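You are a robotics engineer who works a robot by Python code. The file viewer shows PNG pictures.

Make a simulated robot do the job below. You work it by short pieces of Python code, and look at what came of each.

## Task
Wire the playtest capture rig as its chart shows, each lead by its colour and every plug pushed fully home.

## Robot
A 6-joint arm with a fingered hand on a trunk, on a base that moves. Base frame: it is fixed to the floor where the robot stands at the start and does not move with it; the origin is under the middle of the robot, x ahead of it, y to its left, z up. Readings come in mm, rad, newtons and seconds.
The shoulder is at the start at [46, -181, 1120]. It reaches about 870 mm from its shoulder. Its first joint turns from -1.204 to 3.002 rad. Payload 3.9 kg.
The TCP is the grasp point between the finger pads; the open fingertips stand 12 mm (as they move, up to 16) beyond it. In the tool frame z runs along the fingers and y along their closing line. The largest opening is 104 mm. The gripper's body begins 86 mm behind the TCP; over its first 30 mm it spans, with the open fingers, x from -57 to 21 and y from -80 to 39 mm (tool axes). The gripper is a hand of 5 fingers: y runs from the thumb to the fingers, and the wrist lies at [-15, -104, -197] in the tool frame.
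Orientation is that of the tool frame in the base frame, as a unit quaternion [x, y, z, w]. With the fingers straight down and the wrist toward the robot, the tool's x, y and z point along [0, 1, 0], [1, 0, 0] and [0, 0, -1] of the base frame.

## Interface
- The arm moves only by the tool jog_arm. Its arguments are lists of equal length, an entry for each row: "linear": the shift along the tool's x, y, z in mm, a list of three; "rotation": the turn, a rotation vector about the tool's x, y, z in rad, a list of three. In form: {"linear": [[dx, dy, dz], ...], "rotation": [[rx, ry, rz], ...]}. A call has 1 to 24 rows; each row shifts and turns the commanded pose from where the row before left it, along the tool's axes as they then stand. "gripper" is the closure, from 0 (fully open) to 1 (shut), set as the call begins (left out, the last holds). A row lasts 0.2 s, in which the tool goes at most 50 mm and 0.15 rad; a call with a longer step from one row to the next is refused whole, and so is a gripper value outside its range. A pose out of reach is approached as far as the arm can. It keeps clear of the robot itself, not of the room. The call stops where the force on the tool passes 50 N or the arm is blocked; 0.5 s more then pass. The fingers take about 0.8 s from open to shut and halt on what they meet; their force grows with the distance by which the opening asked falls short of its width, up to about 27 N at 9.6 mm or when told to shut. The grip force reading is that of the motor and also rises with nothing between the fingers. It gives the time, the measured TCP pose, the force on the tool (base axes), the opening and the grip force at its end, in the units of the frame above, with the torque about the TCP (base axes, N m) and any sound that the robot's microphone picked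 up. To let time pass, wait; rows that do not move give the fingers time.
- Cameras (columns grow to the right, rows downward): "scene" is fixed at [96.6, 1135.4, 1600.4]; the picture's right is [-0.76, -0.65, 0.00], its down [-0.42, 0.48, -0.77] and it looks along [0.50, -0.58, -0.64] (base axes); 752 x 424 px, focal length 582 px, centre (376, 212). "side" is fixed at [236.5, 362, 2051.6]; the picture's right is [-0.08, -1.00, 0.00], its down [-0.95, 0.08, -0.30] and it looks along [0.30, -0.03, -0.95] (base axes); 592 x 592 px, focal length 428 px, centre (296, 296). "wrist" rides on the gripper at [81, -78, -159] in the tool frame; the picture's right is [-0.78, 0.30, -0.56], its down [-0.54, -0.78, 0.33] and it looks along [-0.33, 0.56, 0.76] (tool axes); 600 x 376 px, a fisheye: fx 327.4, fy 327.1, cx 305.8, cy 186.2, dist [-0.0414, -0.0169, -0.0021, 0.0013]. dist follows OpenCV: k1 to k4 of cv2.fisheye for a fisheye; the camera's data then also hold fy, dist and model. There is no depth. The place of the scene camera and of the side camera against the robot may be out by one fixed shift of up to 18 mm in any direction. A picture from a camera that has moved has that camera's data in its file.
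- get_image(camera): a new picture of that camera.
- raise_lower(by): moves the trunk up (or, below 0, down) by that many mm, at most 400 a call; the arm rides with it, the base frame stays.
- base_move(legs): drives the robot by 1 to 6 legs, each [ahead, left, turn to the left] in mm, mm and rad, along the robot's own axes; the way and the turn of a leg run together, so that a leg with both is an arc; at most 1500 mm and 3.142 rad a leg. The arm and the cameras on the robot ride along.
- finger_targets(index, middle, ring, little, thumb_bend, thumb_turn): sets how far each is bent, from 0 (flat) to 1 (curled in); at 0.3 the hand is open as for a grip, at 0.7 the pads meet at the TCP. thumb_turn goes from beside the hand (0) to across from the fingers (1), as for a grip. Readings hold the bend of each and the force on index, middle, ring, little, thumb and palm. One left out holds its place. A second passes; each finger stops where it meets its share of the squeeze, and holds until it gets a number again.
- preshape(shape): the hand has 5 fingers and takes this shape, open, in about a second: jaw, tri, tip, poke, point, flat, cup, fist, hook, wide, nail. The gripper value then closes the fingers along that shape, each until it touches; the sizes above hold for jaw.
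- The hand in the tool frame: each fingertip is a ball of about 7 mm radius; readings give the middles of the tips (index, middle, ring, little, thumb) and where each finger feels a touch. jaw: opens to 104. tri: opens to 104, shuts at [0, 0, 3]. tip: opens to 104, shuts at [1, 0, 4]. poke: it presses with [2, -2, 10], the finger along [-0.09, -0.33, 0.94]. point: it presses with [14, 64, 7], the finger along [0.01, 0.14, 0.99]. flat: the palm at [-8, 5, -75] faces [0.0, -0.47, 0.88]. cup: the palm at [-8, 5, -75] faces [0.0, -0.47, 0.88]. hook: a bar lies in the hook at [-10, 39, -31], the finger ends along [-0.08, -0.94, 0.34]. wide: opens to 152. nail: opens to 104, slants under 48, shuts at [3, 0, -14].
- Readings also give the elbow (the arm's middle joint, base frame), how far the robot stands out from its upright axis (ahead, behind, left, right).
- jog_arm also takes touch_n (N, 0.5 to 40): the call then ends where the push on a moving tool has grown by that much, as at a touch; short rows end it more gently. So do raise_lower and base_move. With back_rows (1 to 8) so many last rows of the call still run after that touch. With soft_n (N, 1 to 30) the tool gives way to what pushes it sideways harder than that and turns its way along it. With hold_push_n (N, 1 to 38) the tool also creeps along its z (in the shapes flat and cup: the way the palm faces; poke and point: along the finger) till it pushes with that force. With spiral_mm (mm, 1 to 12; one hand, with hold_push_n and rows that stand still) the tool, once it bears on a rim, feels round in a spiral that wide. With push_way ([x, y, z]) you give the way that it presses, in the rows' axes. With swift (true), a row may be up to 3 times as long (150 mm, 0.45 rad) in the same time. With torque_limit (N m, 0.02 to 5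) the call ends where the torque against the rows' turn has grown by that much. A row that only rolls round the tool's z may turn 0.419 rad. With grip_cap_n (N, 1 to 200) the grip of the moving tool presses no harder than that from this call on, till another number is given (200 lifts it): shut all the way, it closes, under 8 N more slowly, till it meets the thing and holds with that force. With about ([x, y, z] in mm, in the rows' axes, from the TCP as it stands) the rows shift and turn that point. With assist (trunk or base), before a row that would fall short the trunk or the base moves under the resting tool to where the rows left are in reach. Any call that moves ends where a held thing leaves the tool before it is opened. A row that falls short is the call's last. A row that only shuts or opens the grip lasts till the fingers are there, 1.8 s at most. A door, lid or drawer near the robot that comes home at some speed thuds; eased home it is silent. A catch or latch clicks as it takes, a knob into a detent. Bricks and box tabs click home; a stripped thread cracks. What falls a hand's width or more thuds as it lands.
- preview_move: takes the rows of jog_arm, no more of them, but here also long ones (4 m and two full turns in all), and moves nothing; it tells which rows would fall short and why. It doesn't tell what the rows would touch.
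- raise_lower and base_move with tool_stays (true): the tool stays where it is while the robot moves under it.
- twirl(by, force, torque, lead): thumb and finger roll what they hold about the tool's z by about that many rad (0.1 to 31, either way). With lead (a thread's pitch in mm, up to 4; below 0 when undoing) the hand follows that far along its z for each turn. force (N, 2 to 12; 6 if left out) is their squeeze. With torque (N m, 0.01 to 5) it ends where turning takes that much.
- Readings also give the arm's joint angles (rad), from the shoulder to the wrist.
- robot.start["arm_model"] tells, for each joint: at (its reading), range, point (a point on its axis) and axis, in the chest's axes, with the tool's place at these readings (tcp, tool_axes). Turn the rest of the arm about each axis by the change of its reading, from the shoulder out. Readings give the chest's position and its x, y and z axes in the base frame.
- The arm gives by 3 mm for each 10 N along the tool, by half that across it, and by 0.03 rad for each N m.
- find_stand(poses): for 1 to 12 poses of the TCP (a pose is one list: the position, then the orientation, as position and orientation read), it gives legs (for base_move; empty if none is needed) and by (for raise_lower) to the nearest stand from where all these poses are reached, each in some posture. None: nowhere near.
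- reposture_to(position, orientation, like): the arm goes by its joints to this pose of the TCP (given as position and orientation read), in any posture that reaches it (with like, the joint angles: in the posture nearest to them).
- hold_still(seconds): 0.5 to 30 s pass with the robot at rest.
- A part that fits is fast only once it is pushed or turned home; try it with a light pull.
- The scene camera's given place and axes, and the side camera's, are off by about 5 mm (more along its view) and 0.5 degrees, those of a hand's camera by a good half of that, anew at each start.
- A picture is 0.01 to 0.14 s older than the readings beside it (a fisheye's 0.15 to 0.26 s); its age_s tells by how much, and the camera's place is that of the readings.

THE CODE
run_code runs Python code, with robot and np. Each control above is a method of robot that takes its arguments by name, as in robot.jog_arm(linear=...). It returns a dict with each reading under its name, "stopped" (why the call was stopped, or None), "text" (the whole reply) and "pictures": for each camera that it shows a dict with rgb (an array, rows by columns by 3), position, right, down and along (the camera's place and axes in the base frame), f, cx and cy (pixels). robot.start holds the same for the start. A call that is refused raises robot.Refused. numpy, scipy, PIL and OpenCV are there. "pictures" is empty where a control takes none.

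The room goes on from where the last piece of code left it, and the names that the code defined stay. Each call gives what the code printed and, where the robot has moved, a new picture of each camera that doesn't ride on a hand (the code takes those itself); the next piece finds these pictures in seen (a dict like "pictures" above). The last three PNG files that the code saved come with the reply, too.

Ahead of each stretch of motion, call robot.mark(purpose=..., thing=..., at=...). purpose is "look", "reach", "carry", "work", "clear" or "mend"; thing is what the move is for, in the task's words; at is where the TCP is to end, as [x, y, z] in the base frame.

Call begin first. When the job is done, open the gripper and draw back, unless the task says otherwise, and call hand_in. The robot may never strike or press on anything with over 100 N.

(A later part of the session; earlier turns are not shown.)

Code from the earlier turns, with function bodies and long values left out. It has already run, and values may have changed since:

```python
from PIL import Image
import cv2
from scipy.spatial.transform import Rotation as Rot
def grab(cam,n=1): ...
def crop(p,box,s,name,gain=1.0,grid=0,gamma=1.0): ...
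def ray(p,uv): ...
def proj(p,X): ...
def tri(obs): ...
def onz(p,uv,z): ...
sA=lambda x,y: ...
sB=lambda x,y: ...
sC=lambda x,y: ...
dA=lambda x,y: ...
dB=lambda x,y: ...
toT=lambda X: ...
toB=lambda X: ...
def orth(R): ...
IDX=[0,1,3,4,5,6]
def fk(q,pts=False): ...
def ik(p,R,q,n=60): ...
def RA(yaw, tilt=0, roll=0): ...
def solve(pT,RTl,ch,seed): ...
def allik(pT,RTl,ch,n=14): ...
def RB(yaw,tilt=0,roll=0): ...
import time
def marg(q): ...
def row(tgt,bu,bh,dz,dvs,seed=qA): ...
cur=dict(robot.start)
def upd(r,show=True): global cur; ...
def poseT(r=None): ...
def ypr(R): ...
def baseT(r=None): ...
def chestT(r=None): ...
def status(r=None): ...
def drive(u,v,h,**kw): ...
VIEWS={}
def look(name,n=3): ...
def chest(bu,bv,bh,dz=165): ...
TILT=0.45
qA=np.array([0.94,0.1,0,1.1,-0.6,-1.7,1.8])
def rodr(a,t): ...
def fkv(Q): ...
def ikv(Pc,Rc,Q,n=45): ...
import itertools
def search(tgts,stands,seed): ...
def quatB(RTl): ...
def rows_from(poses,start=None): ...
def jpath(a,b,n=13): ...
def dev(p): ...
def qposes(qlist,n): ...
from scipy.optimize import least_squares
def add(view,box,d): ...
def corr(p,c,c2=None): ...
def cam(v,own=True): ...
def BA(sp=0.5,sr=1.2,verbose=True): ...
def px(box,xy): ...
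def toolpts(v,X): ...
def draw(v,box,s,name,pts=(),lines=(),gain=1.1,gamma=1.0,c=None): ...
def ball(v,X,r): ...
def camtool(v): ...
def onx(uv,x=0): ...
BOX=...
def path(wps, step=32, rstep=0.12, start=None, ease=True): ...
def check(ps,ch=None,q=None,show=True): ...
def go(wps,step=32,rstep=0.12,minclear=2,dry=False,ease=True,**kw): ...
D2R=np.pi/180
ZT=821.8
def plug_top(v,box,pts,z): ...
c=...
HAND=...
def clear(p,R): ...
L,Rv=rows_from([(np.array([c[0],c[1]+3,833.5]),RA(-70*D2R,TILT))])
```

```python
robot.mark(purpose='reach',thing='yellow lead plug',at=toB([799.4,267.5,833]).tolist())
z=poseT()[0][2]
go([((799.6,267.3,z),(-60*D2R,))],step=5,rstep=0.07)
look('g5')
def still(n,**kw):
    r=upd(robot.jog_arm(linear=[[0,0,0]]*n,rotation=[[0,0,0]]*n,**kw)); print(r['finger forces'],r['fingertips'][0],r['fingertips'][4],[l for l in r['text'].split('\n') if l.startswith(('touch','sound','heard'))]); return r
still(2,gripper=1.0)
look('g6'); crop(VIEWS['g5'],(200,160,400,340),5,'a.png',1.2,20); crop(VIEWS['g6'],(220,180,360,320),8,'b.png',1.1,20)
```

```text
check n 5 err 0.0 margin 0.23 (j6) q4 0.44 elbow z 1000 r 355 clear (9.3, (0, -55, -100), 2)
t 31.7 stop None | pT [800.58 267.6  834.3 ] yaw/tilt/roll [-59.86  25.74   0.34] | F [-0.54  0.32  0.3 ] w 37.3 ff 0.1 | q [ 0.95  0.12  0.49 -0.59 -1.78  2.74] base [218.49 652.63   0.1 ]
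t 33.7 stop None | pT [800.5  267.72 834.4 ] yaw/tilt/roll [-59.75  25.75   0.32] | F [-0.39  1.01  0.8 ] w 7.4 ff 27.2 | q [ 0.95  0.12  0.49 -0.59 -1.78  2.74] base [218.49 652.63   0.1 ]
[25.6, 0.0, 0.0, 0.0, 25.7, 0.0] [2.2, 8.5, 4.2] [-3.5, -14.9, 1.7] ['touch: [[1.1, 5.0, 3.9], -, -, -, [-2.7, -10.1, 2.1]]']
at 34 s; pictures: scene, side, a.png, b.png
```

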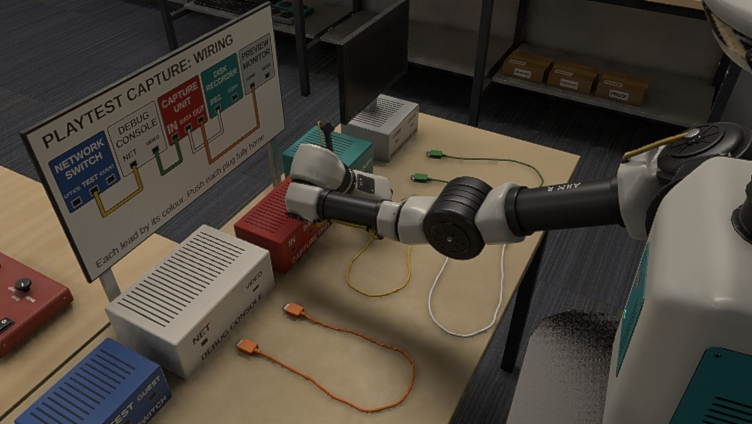

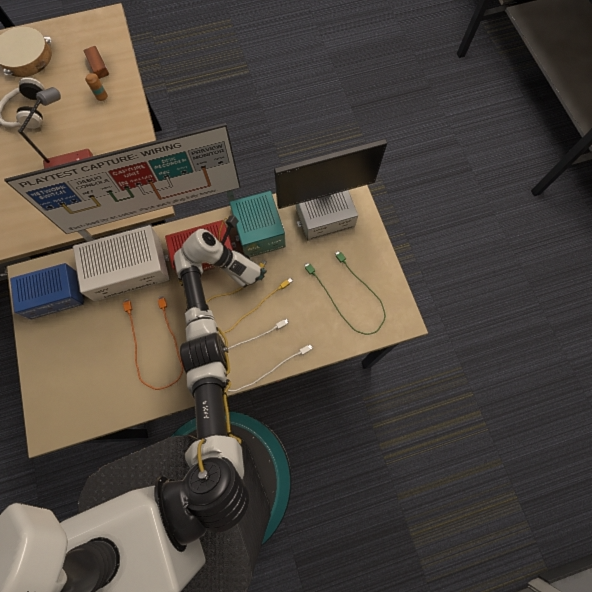

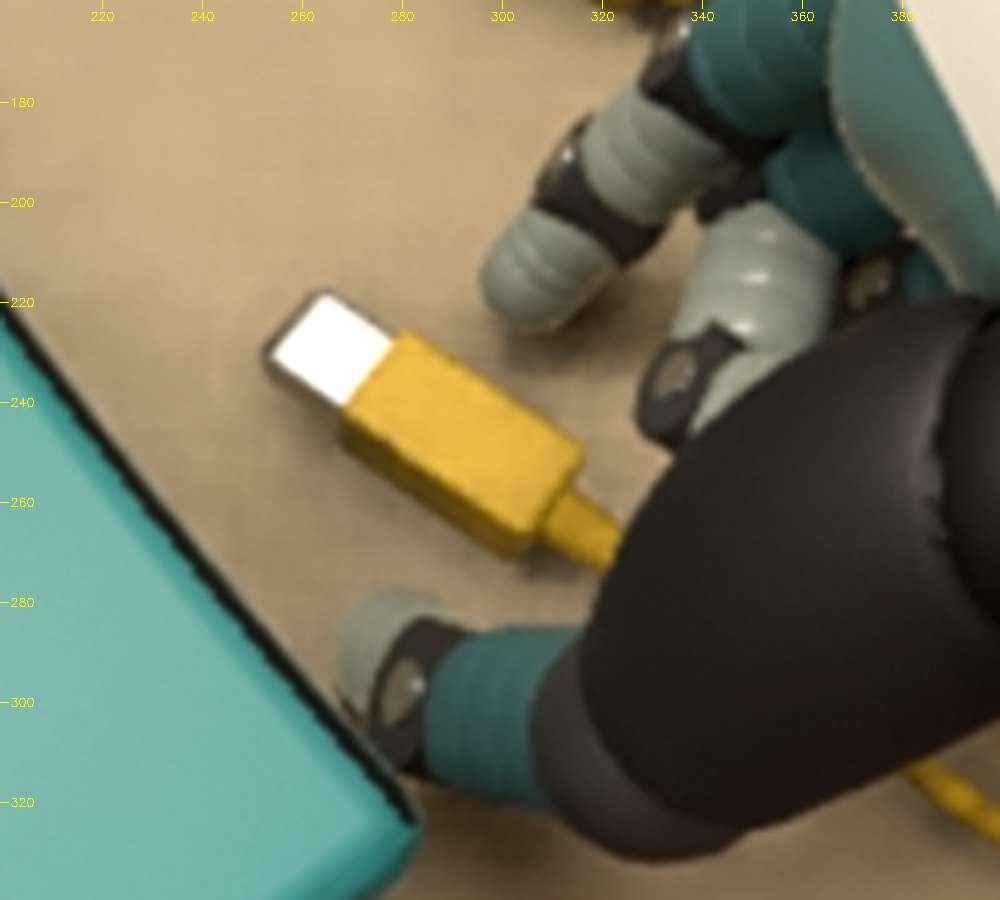

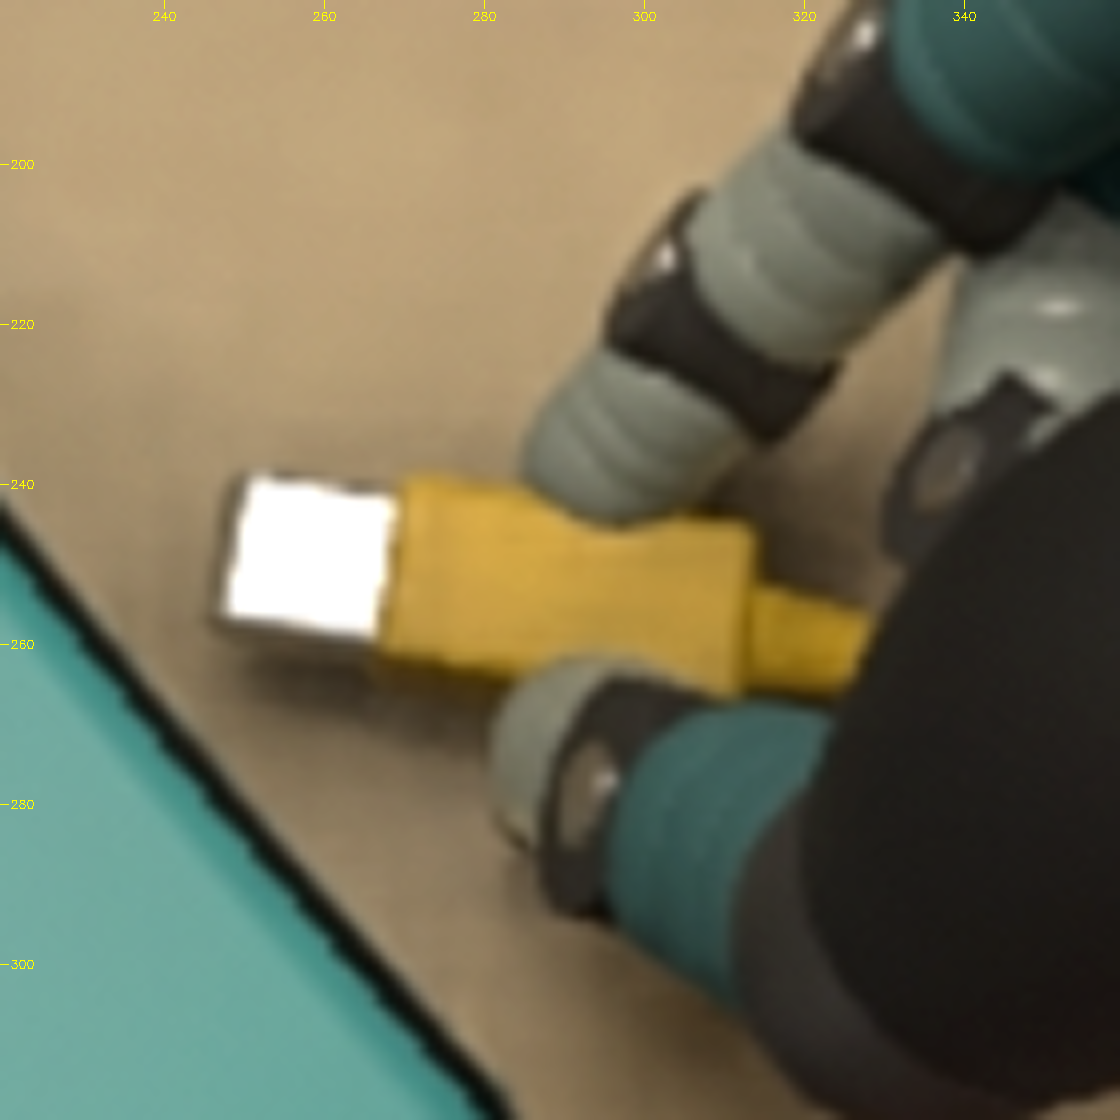

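```python
from scipy.ndimage import map_coordinates, gaussian_filter
def boxes(d):
    L,W_,H,l,w,h=d[:6]
    return [(np.array([-L/2,-W_/2,-H/2]),np.array([L/2,W_/2,H/2])),(np.array([L/2-0.01,-w/2,-h/2]),np.array([L/2+l,w/2,h/2]))]
def box_edges(lo,hi):
    E=[]
    for ax in range(3):
        a,b=[i for i in range(3) if i!=ax]
        for sa in(0,1):
            for sb in(0,1):
                p=lo.copy(); p[a]=(lo,hi)[sa][a]; p[b]=(lo,hi)[sb][b]; q=p.copy(); q[ax]=hi[ax]; E.append((p,q))
    return E
def hidden(X,o,bs):
    d=o-X; hid=np.zeros(len(X),bool)
    for lo,hi in bs:
        lo=lo+0.03;hi=hi-0.03
        with np.errstate(divide='ignore',invalid='ignore'):
            t1=(lo-X)/d;t2=(hi-X)/d
        tn=np.minimum(t1,t2).max(1);tf=np.maximum(t1,t2).min(1); hid|=(tf>np.maximum(tn,0))
    return hid
def wire(c,pp,Rp,d,n=12):
    bs=boxes(d); o=Rp.T@(c['position']-pp); out=[]
    for lo,hi in bs:
        for p,q in box_edges(lo,hi):
            X=p+(q-p)*np.linspace(0,1,n)[:,None]; X=X[~hidden(X,o,bs)]
            if len(X)>2: out.append(pp+X@Rp.T)
    return out
def Rplug(yaw,pitch=0,roll=0): return Rot.from_euler('ZYX',[yaw,-pitch,roll]).as_matrix()
DY=np.array([26,14,13,12,11.7,8.])
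def multi(items,name,cols=2):
    ims=[]
    for it in items:
        draw(it[0],it[1],it[2],'/tmp/_t.png',**it[3]); ims.append(np.array(Image.open('/tmp/_t.png')))
    h=max(i.shape[0] for i in ims);w=max(i.shape[1] for i in ims); rows=-(-len(ims)//cols); out=np.zeros((h*rows,w*cols,3),np.uint8)
    for k,i in enumerate(ims): out[(k//cols)*h:(k//cols)*h+i.shape[0],(k%cols)*w:(k%cols)*w+i.shape[1]]=i
    Image.fromarray(out).save(name)
multi([(v,(240,210,340,295),7,dict(gain=1.0)) for v in['g3','g4','g5','g6']],'a.png')
for v in ['g3','g4','g5','g6']: print(v,poseT(VIEWS[v]['r'])[0],toT(VIEWS[v]['position']))
```

```text
g3 [811.31 262.37 834.3 ] [ 870.63  317.13 1010.7 ]
g4 [792.63 257.98 832.6 ] [ 850.99  310.69 1010.6 ]
g5 [800.58 267.6  834.3 ] [ 870.92  303.55 1012.7 ]
g6 [800.5  267.72 834.4 ] [ 870.92  303.55 1012.8 ]
at 34 s; pictures: _t.png, a.png
```

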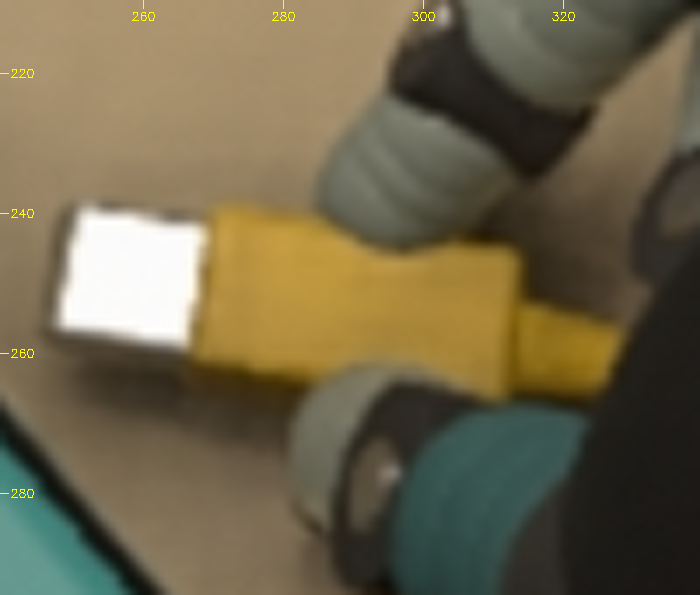

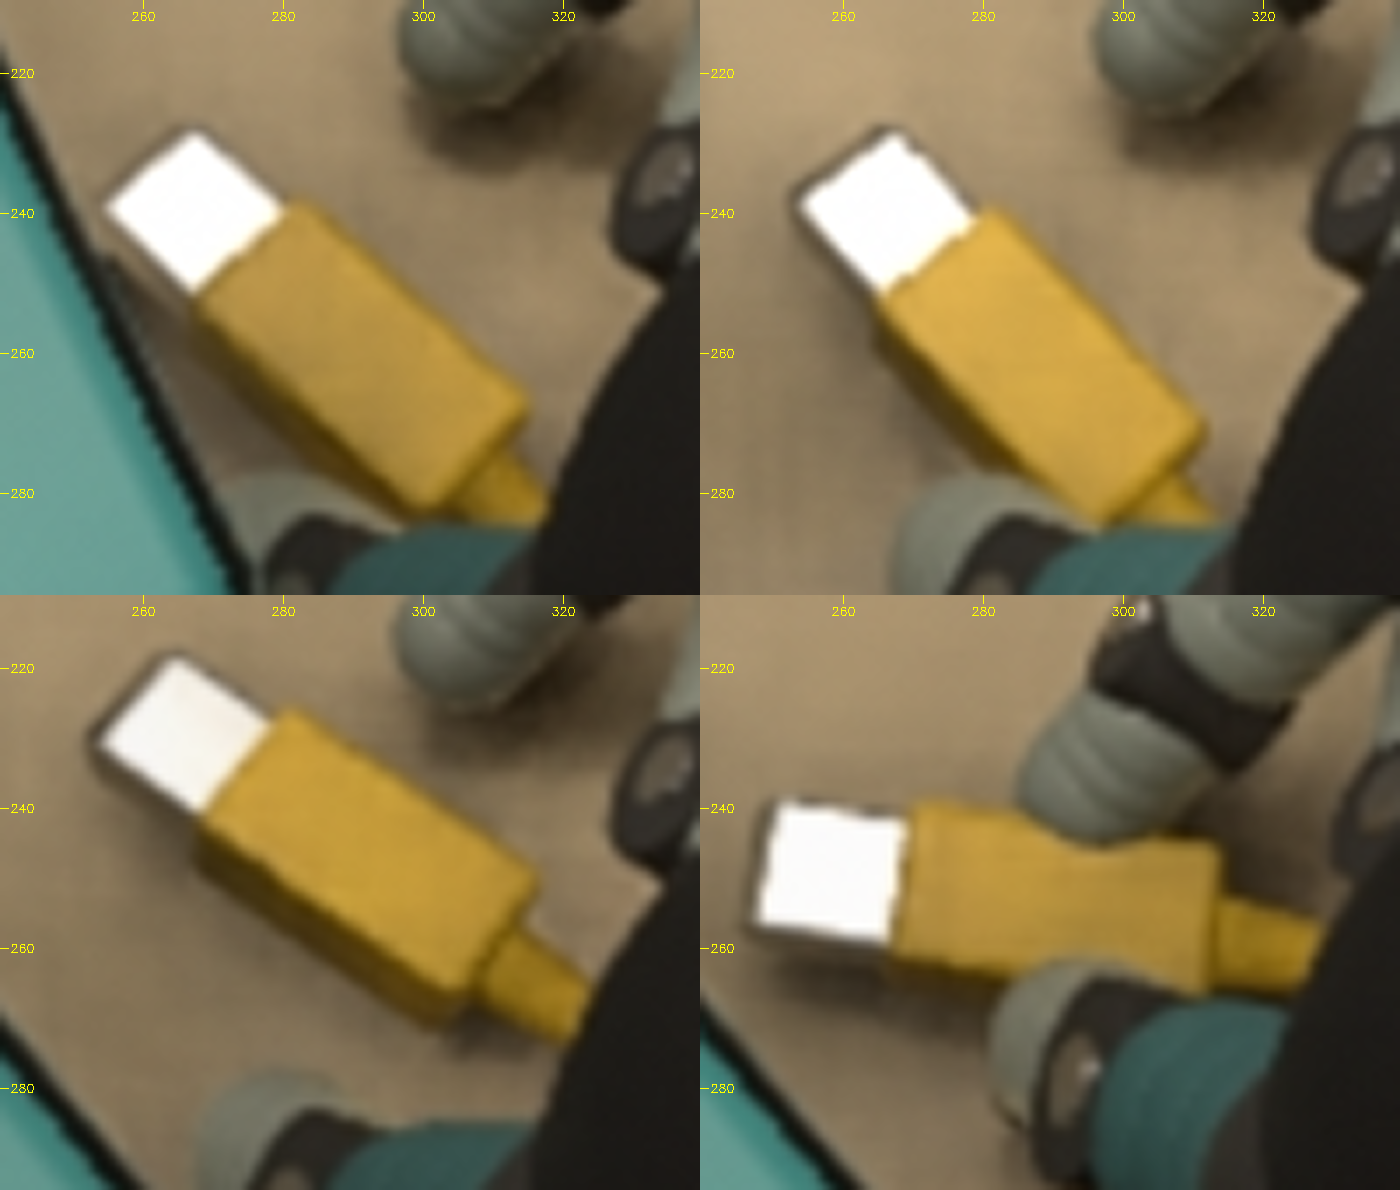

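```python
def fingermask(v,uv,pad=0):
    ft=np.array(VIEWS[v]['r']['fingertips']); ct=camtool(v); m=np.zeros(len(uv),bool)
    for X,r in [(ft[0]+[0.5,-0.5,0.5],8.8),(ft[0]+[0,7,-5],9),(ft[4],9),(ft[4]+[0,-6,-10],10),(ft[4]+[0,-10,-22],10)]:
        c=proj(ct,X); rr=r*327/np.linalg.norm(X-ct['position'])+pad; m|=np.linalg.norm(uv-c,axis=1)<rr
    m|=(uv[:,0]>322)&(uv[:,1]>225)
    return m
def edge_samples(c,pp,Rp,d,step=1.0,topo=False):
    bs=boxes(d); o=Rp.T@(c['position']-pp); S=[]
    for bi,(lo,hi) in enumerate(bs):
        for ei,(p,q) in enumerate(box_edges(lo,hi)):
            ln=np.linalg.norm(q-p); t=np.arange(1.5,ln-1.4,step)/ln
            if not len(t): continue
            if bi==1 and p[0]==q[0]==lo[0]: continue
            X=p+(q-p)*t[:,None]; ok=~hidden(X,o,bs)
            for ti in t[ok]: S.append((bi,ei,ti))
    return S
def sample_pts(S,d):
    E=[box_edges(*b) for b in boxes(d)]
    A=np.array([E[b][e][0] for b,e,t in S]);B=np.array([E[b][e][1] for b,e,t in S]);t=np.array([s[2] for s in S])[:,None]
    return A+(B-A)*t,(B-A)/np.linalg.norm(B-A,axis=1)[:,None]
def find_edges(v,c,pp,Rp,d,rad=2.5,mask=True):
    S=edge_samples(c,pp,Rp,d); X,T=sample_pts(S,d); uv=proj(c,pp+X@Rp.T); t=proj(c,pp+(X+0.5*T)@Rp.T)-uv; tl=np.linalg.norm(t,axis=1); t/=tl[:,None]; n=np.c_[-t[:,1],t[:,0]]
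    img=VIEWS[v]['f32']; img=np.sqrt(np.minimum(img,200)); ss=np.arange(-rad-0.5,rad+0.51,0.25)
    prof=0
    for k in(-1,0,1):
        Pp=uv[:,None]+n[:,None]*ss[None,:,None]+k*0.8*t[:,None]
        prof=prof+np.stack([map_coordinates(img[...,ch],[Pp[...,1],Pp[...,0]],order=3,prefilter=True) for ch in range(3)],-1)/3
    g=np.linalg.norm(prof[:,4:]-prof[:,:-4],axis=2); s2=ss[2:-2]; gw=g*np.exp(-0.5*(s2/(rad*0.9))**2); i=gw.argmax(1)
    out=[]
    for j in range(len(S)):
        k=i[j]
        while 0<k<len(s2)-1 and max(g[j,k-1],g[j,k+1])>g[j,k]: k+=1 if g[j,k+1]>g[j,k-1] else -1
        if k in(0,len(s2)-1) or g[j,k]<0.6: continue
        a,b,cc=g[j,k-1:k+2]; out.append((j,s2[k]+0.25*0.5*(a-cc)/(a-2*b+cc-1e-9),min(g[j,k],2.0)/2))
    j=np.array([o[0] for o in out]); off=np.array([o[1] for o in out]); w=np.array([o[2] for o in out]); tgt=uv[j]+n[j]*off[:,None]
    ok=~fingermask(v,tgt,1.5) if mask else np.ones(len(j),bool)
    return [S[k] for k in j[ok]],tgt[ok],n[j][ok],w[ok]
def fitplug(v,x0,d,sig,c=None,its=(3,2,1.5),mask=True,extra=None):
    # x=(u,v,z,yaw,pitch,roll) in degrees ; sig prior widths
    c=c or cam(v,False); x=np.array(x0,float); x0=x.copy()
    for rad in its:
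        S,tg,n,w=find_edges(v,c,x[:3],Rplug(*x[3:]*D2R),d,rad,mask); X,_=sample_pts(S,d)
        def res(x):
            e=((proj(c,x[:3]+X@Rplug(*x[3:]*D2R).T)-tg)*n).sum(1)/0.5; e=np.sign(e)*np.sqrt(2*(np.sqrt(1+e*e)-1))*w*0.6
            return np.r_[e,(x-x0)/sig,extra(x) if extra else []]
        s=least_squares(res,x); x=s.x
    sd=np.sqrt(np.diag(np.linalg.inv(s.jac.T@s.jac)))
    return x,sd,(S,tg,n,w)
def showplug(v,x,d,E=None,c=None,box=None,s=7):
    c=c or cam(v,False); m=proj(c,x[:3]+Rplug(*x[3:]*D2R)[:,0]*5).astype(int); box=box or (int(m[0])-50,int(m[1])-42,int(m[0])+50,int(m[1])+42)
    return (v,box,s,dict(lines=wire(c,x[:3],Rplug(*x[3:]*D2R),d),c=c,gain=1.1))
def draw(v,box,s,name,pts=(),lines=(),gain=1.1,gamma=1.0,c=None):
    a=crop(VIEWS[v],box,s,None,gain,20,gamma); c=c or cam(v); off=0 if v in('S','D') else 0.5
    f=lambda X:(proj(c,X)-box[:2]+off)*s
    for X in pts: cv2.drawMarker(a,tuple(f(X).round().astype(int)),(255,0,255),cv2.MARKER_CROSS,9,1)
    for Ln in lines: cv2.polylines(a,[(f(np.array(Ln))*16).round().astype(np.int32)],False,(0,255,255),1,cv2.LINE_AA,4)
    if name: Image.fromarray(a).save(name)
    return a
def multi(items,name,cols=2):
    ims=[draw(it[0],it[1],it[2],None,**it[3]) for it in items]
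    h=max(i.shape[0] for i in ims);w=max(i.shape[1] for i in ims); rows=-(-len(ims)//cols); out=np.zeros((h*rows,w*cols,3),np.uint8)
    for k,i in enumerate(ims): out[(k//cols)*h:(k//cols)*h+i.shape[0],(k%cols)*w:(k%cols)*w+i.shape[1]]=i
    Image.fromarray(out).save(name)
its=[]
for v,x0 in [('g3',(818.9,270.3,ZT+6.5,-70,0,0)),('g4',(801.4,264,ZT+6.5,-73,0,0)),('g5',(801.4,264,ZT+6.5,-73,0,0)),('g6',(804.5,267,ZT+6.5,-47,0,0))]:
    x,sd,E=fitplug(v,x0,DY,np.array([5,5,1,10,1,1]) if v!='g6' else np.array([5,5,1.5,10,8,8]),its=(4,3,2,1.5)); print(v,x,sd); its.append(showplug(v,x,DY))
multi(its,'a.png')
```

```text
g3 [818.43 269.76 826.84 -69.1    0.9    0.01] [0.23 0.22 0.69 0.57 0.76 0.77]
g4 [801.08 264.12 827.82 -74.24  -0.35  -1.3 ] [0.19 0.19 0.62 0.51 0.67 0.67]
g5 [801.73 264.73 827.3  -75.84   0.03  -1.83] [0.23 0.18 0.68 0.43 0.71 0.58]
g6 [806.13 268.14 829.08 -50.24  -4.5   -3.66] [0.35 0.36 1.02 1.01 2.21 1.84]
at 34 s; pictures: a.png
```

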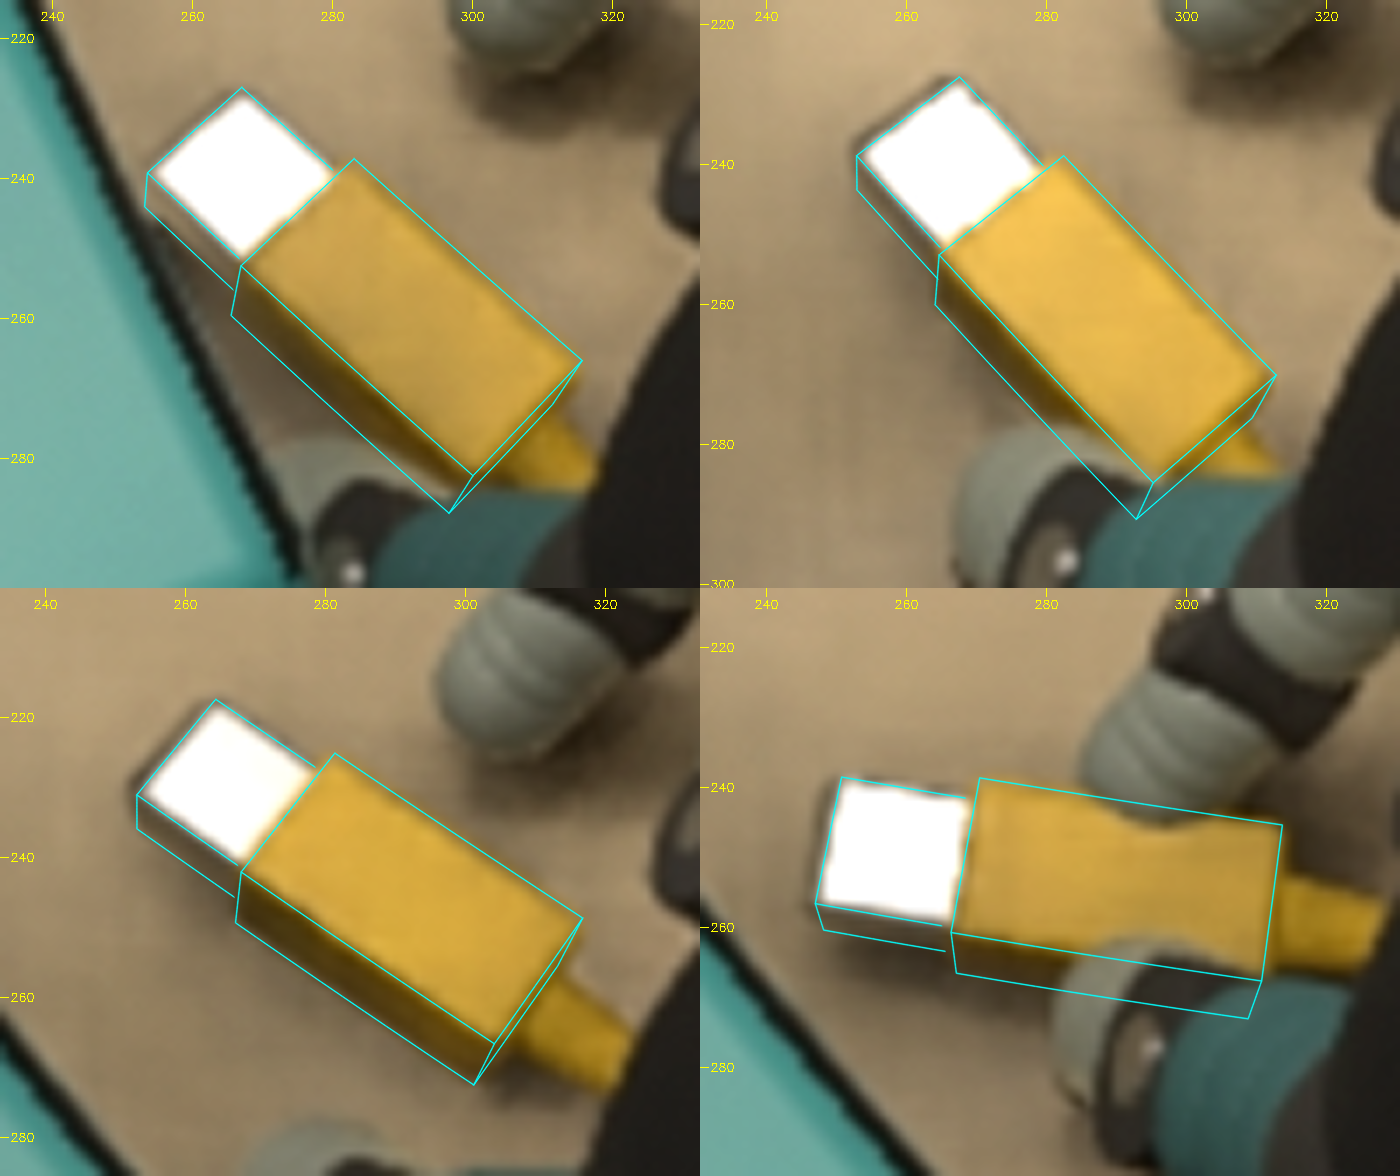

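```python
DY=np.array([26,14,13,13,11.7,8.])
def chest(bu,bv,bh,dz=100):
    Rb=Rot.from_euler('z',bh).as_matrix()
    x=np.interp(dz,[0,100,165],[8,-16,-27]); pt=np.interp(dz,[0,100,165],[0.137,0.044,0.012])
    return np.array([bu,bv,0])+Rb@np.array([x,-3,1126+dz*1.02]),Rb@Rot.from_euler('y',pt).as_matrix()
print(chest(*baseT()),chestT())
LEG=np.array([495,958.])
def okstand(s): return np.hypot(LEG[0]-s[0],max(0,LEG[1]-s[1]))>305 and s[0]<=235
stands=[s for s in itertools.product([150,185,220],np.arange(700,1250,35),np.arange(-0.2,1.11,0.1),[100]) if okstand(s)]
tg=[((825,878,867),RA(-0.17,TILT)),((740,878,880),RA(-0.17,TILT)),((825,720,867),RA(-0.17,TILT)),((690,330,834),RA(-1.1,TILT)),((690,330,880),RA(-1.0,TILT))]
Ms,Qs=search(tg,stands,qA)
for sel in [[0,1,2,3,4],[0,1],[2,3,4]]:
    m=Ms[sel].min(0)
    for i in np.argsort(-m)[:5]: print(sel,np.array(stands[i]),Ms[:,i])
```

```text
(array([ 202.88,  648.01, 1228.  ]), array([[ 0.99, -0.1 ,  0.04],
       [ 0.1 ,  0.99,  0.  ],
       [-0.04,  0.  ,  1.  ]])) (array([ 203.54,  647.52, 1229.9 ]), array([[ 0.99, -0.1 ,  0.04],
       [ 0.1 ,  1.  ,  0.  ],
       [-0.04,  0.  ,  1.  ]]))
[0, 1, 2, 3, 4] [185.  945.    0.4 100. ] [0.25 0.16 0.25 0.27 0.21]
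[0, 1, 2, 3, 4] [185.  980.    0.4 100. ] [0.25 0.15 0.26 0.26 0.3 ]
[0, 1, 2, 3, 4] [150.  910.    0.4 100. ] [0.27 0.16 0.32 0.27 0.15]
[0, 1, 2, 3, 4] [150.  945.    0.4 100. ] [0.32 0.18 0.33 0.12 0.26]
[0, 1, 2, 3, 4] [185.  980.    0.3 100. ] [0.25 0.14 0.34 0.11 0.31]
[0, 1] [ 185. 1225.    0.  100.] [ 0.4   0.4   0.31 -1.   -1.  ]
[0, 1] [ 150.  1225.     0.1  100. ] [ 0.39  0.4   0.17 -1.   -1.  ]
[0, 1] [ 150.  1190.     0.1  100. ] [ 0.4   0.39  0.26 -1.   -1.  ]
[0, 1] [ 150.  1155.     0.1  100. ] [ 0.38  0.36  0.32 -1.   -1.  ]
[0, 1] [ 185.  1225.     0.1  100. ] [ 0.51  0.35  0.42 -1.   -1.  ]
[2, 3, 4] [185.  980.    0.4 100. ] [0.25 0.15 0.26 0.26 0.3 ]
[2, 3, 4] [150.  945.    0.5 100. ] [0.25 0.1  0.25 0.27 0.22]
[2, 3, 4] [185.  945.    0.4 100. ] [0.25 0.16 0.25 0.27 0.21]
[2, 3, 4] [185.  910.    0.1 100. ] [-1.   -1.    0.21  0.21  0.21]
[2, 3, 4] [185.  945.    0.2 100. ] [ 0.1  -1.    0.38  0.19  0.24]
at 34 s; pictures: none, as the robot has not moved
```

```python
robot.mark(purpose='carry',thing='yellow lead plug to NETWORK SWITCH TEST',at=toB([760,878,880]).tolist())
go([((796,268,858),(-55*D2R,)),((765,295,930),(-30*D2R,)),((740,340,1010),(-14*D2R,))],step=25,rstep=0.09)
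print(cur['fingertips'],cur['finger forces'])
look('h0'); crop(VIEWS['h0'],(220,180,360,320),6,'b.png',1.1,20)
```

```text
check n 11 err 0.0 margin 0.02 (j6) q4 0.61 elbow z 958 r 301 clear (12.7, (0, -37, -10), 3)
t 36.4 stop None | pT [ 741.19  340.32 1008.8 ] yaw/tilt/roll [-14.02  25.77   0.02] | F [-0.05  0.22 -1.  ] w 7.5 ff 27.0 | q [ 0.59  0.02  1.78 -0.83 -1.99  1.57] base [218.51 652.73   0.1 ]
['touch: [[2.0, 5.6, 4.0], -, -, -, [0.3, -10.4, 2.0]]']
[[0.8, 8.9, 4.2], [-9.0, -3.1, -58.8], [-24.9, -3.8, -65.2], [-37.1, -4.5, -70.0], [1.9, -14.8, 2.4]] [25.4, 0.0, 0.0, 0.0, 25.5, 0.0]
at 36 s; pictures: scene, side, b.png
```

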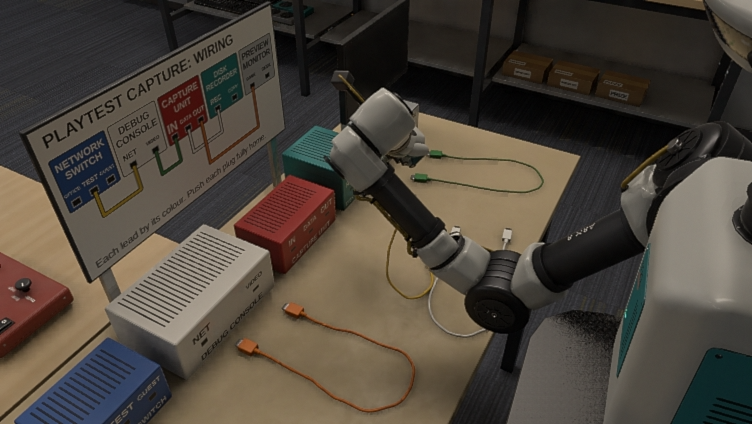

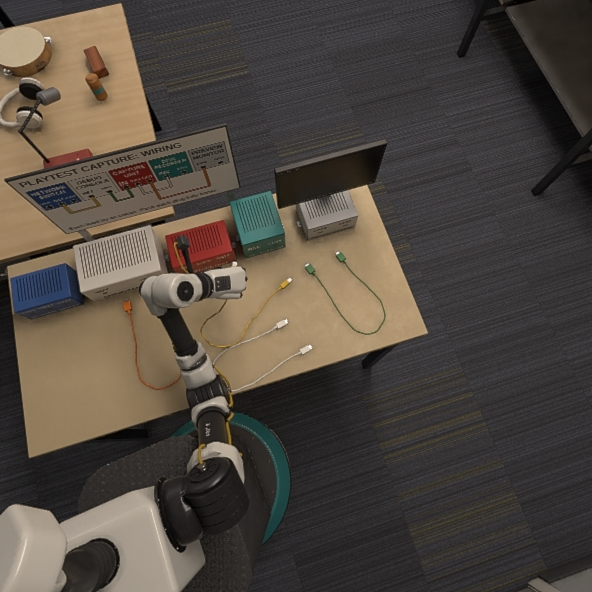

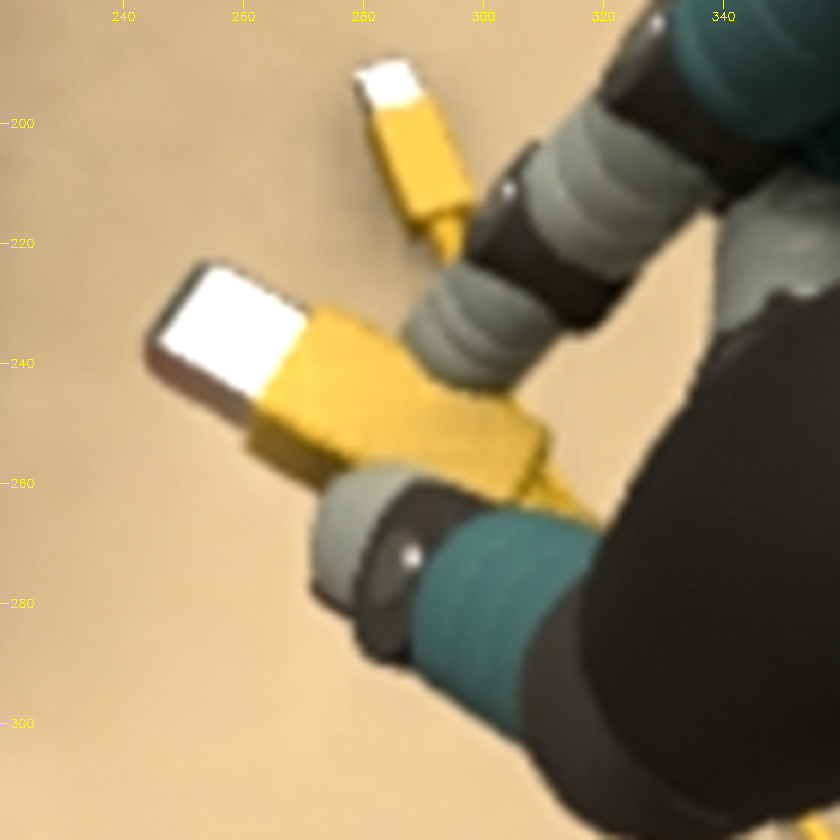

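```python
def levelframe(v):
    p,R=poseT(VIEWS[v]['r']); return p,R@RA(0,TILT).T   # axes: forward, left, up of the hand
def camlevel(v):
    # camera in the hand's level frame (origin TCP); independent of the pose noise
    R0=RA(0,TILT); c=dict(CT); 
    for k in('position','right','down','along'): c[k]=R0@CT[k]
    return c
def nominal_ct():
    acc=[]
    for v in VIEWS:
        if v in('S','D'): continue
        c=camtool(v); acc.append(np.r_[c['position'],c['right'],c['down'],c['along']])
    a=np.mean(acc,0); R=orth(a[3:].reshape(3,3).T); c={k:c[k] for k in('f','cx','cy','fy','dist','model')}
    c.update(position=a[:3],right=R[:,0],down=R[:,1],along=R[:,2]); return c,np.std(acc,0)
CT,sd=nominal_ct(); print(CT['position'],sd[:3],sd[3:]*1000)
def inhand(v,d,x0=None,sig=(4,2,1.5,15,8,6),show=None,its=(4,3,2,1.5)):
    c=camlevel(v); ft=np.array(VIEWS[v]['r']['fingertips'])@RA(0,TILT).T; ax=ft[4]-ft[0]; mid=(ft[4]+ft[0])/2
    yaw=np.degrees(np.arctan2(-ax[0],ax[1])); roll=np.degrees(np.arctan2(ax[2],ax[1]))
    if x0 is None: x0=(mid[0]+2,mid[1],mid[2]-2,yaw,0,0)
    x,sd,E=fitplug(v,x0,d,np.array(sig,float),c=c,its=its); Rp=Rplug(*x[3:]*D2R); nose=x[:3]+Rp[:,0]*(d[0]/2+d[3])
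    print(v,'pinch mid',mid,'yaw %.1f roll %.1f'%(yaw,roll),'| plug',x,'+-',sd,'nose',nose)
    return x,nose,showplug(v,x,d,c=c)
a=inhand('g6',DY); b=inhand('h0',DY,x0=(5,3,-5,-9,0,0)); 
robot.mark(purpose='carry',thing='yellow lead plug to NETWORK SWITCH TEST',at=toB([760,830,1010]).tolist())
drive(175,985,0.38); print(cur['fingertips'])
look('h1'); c_=inhand('h1',DY)
multi([a[2],b[2],c_[2]],'a.png'); crop(VIEWS['h1'],(0,0,400,376),3.5,'b.png',1.2,20)
```

```text
[  80.11  -76.48 -161.04] [0.74 1.18 0.71] [0.84 0.89 0.94 1.06 0.84 1.32 1.01 1.13 0.7 ]
g6 pinch mid [ 0.7   3.2  -2.94] yaw 14.9 roll -0.6 | plug [ 1.62  3.78 -5.99  7.98 -8.73 -4.3 ] +- [0.09 0.39 0.77 0.63 0.94 1.77] nose [27.07  7.35 -9.94]
h0 pinch mid [ 2.65  2.95 -2.38] yaw -0.5 roll 5.1 | plug [  4.86   3.92  -4.25 -13.2   -3.8    2.49] +- [0.1  0.35 0.79 0.66 1.1  1.09] nose [30.11 -2.   -5.97]
t 38.5 stop None | pT [ 765.03  823.54 1010.  ] yaw/tilt/roll [ 1.13 25.93 -0.17] | F [-0.16  0.65 -0.1 ] w 7.4 ff 27.3 | q [ 0.59  0.02  1.78 -0.82 -1.99  1.58] base [184.01 984.85   0.37]
[[0.8, 8.9, 4.2], [-9.0, -3.1, -58.8], [-24.9, -3.8, -65.2], [-37.1, -4.5, -70.0], [-0.1, -14.4, 1.3]]
h1 pinch mid [ 1.51  2.75 -2.32] yaw 5.1 roll 5.4 | plug [ 3.02  3.48 -3.54  2.89 -7.04  1.17] +- [0.09 0.32 0.8  0.59 1.   1.05] nose [28.79  4.78 -6.73]
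at 39 s; pictures: scene, side, a.png, b.png
```

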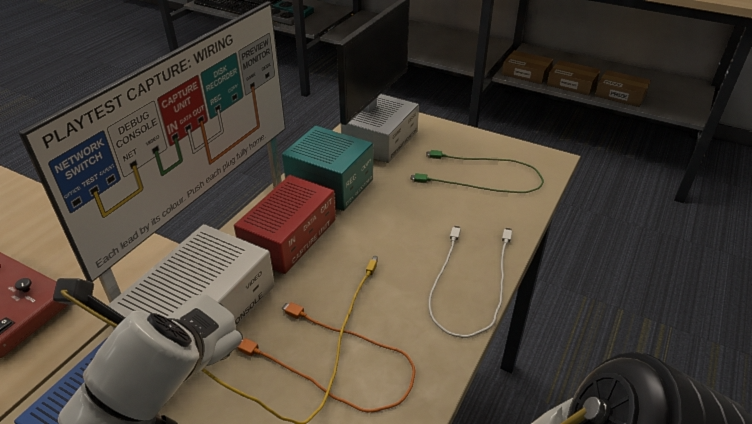

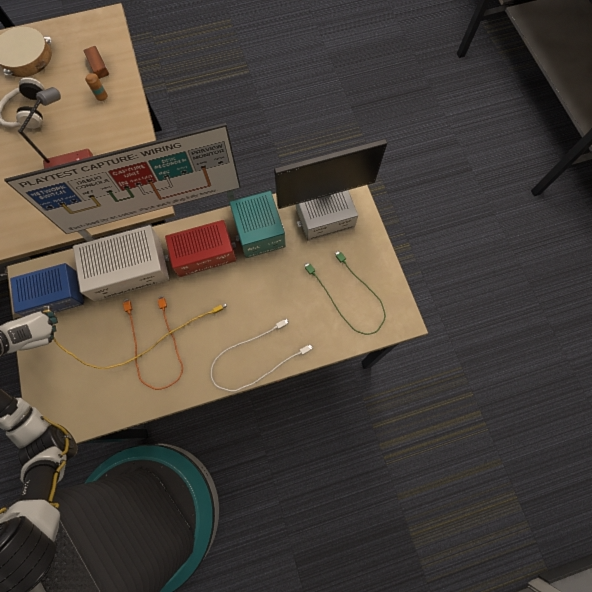

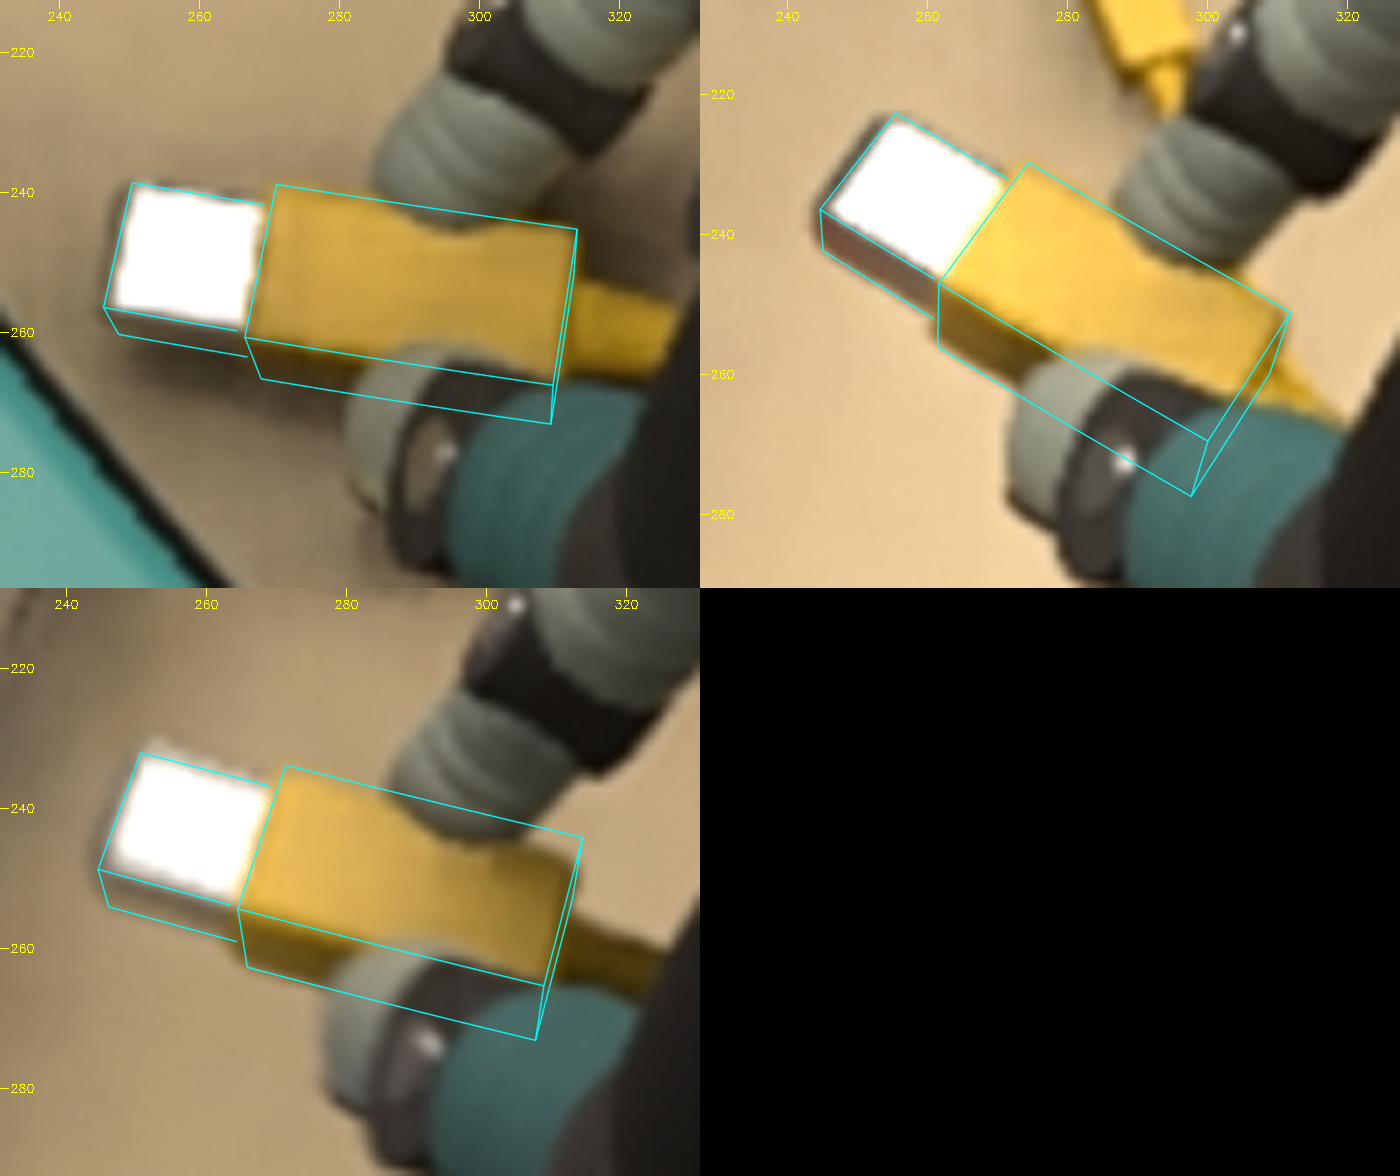

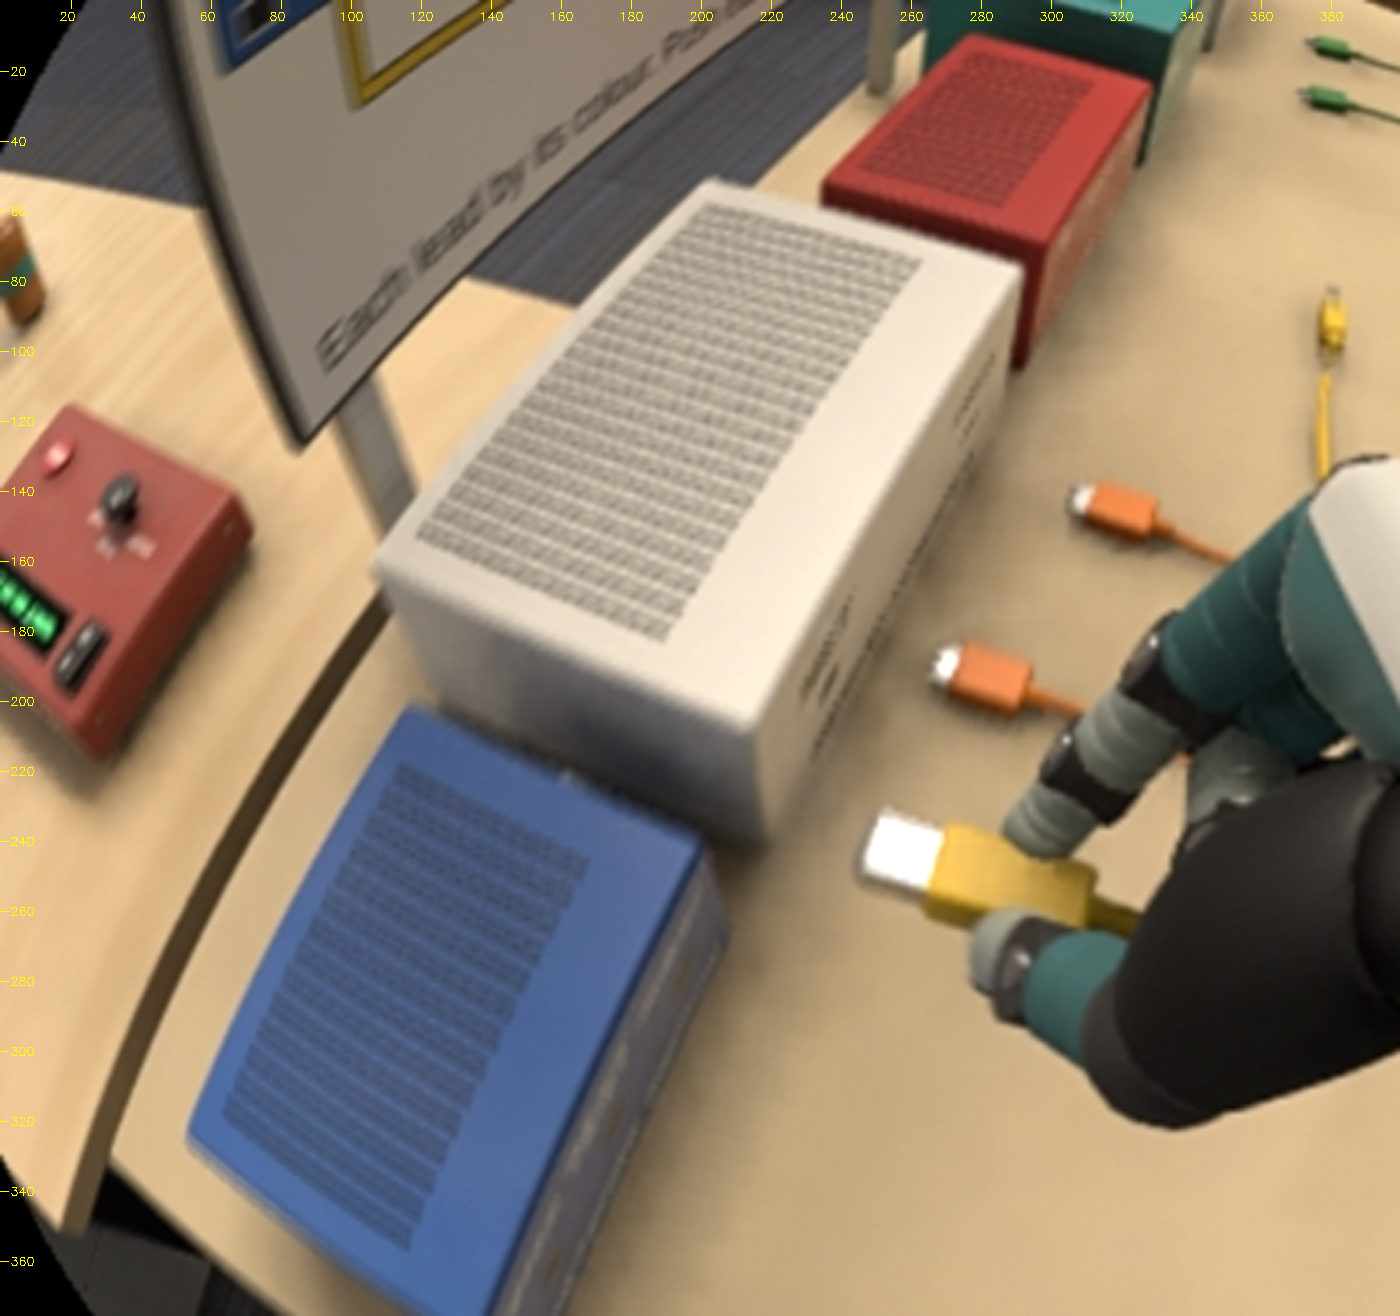

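```python
def look(name,n=4):
    time.sleep(0.35)
    for i in range(6):
        a=grab('wrist'); time.sleep(0.1); b=grab('wrist')
        d=cv2.GaussianBlur(np.abs(a['f32']-b['f32']).mean(2),(0,0),2).max()
        if d<7: break
    p=grab('wrist',n); p['r']={k:v for k,v in cur.items() if k!='pictures'}; VIEWS[name]=p; return p
look('h1'); c_=inhand('h1',DY)
S1=grab('scene',6); D1=grab('side',6)
a=crop(S1,(330,240,410,310),9,None,1.3,20); b=crop(D1,(180,280,260,350),9,None,1.3,20)
Image.fromarray(np.hstack([a,b])).save('c.png')
multi([c_[2],('h1',(350,60,420,130),8,{})],'a.png'); crop(VIEWS['h1'],(40,120,340,376),4.5,'b.png',1.3,20)
```

```text
h1 pinch mid [ 1.51  2.75 -2.32] yaw 5.1 roll 5.4 | plug [ 4.6   2.3  -2.79  1.78  0.03  0.35] +- [0.27 0.49 1.22 1.32 3.08 1.32] nose [30.58  3.11 -2.77]
at 40 s; pictures: c.png, a.png, b.png
```

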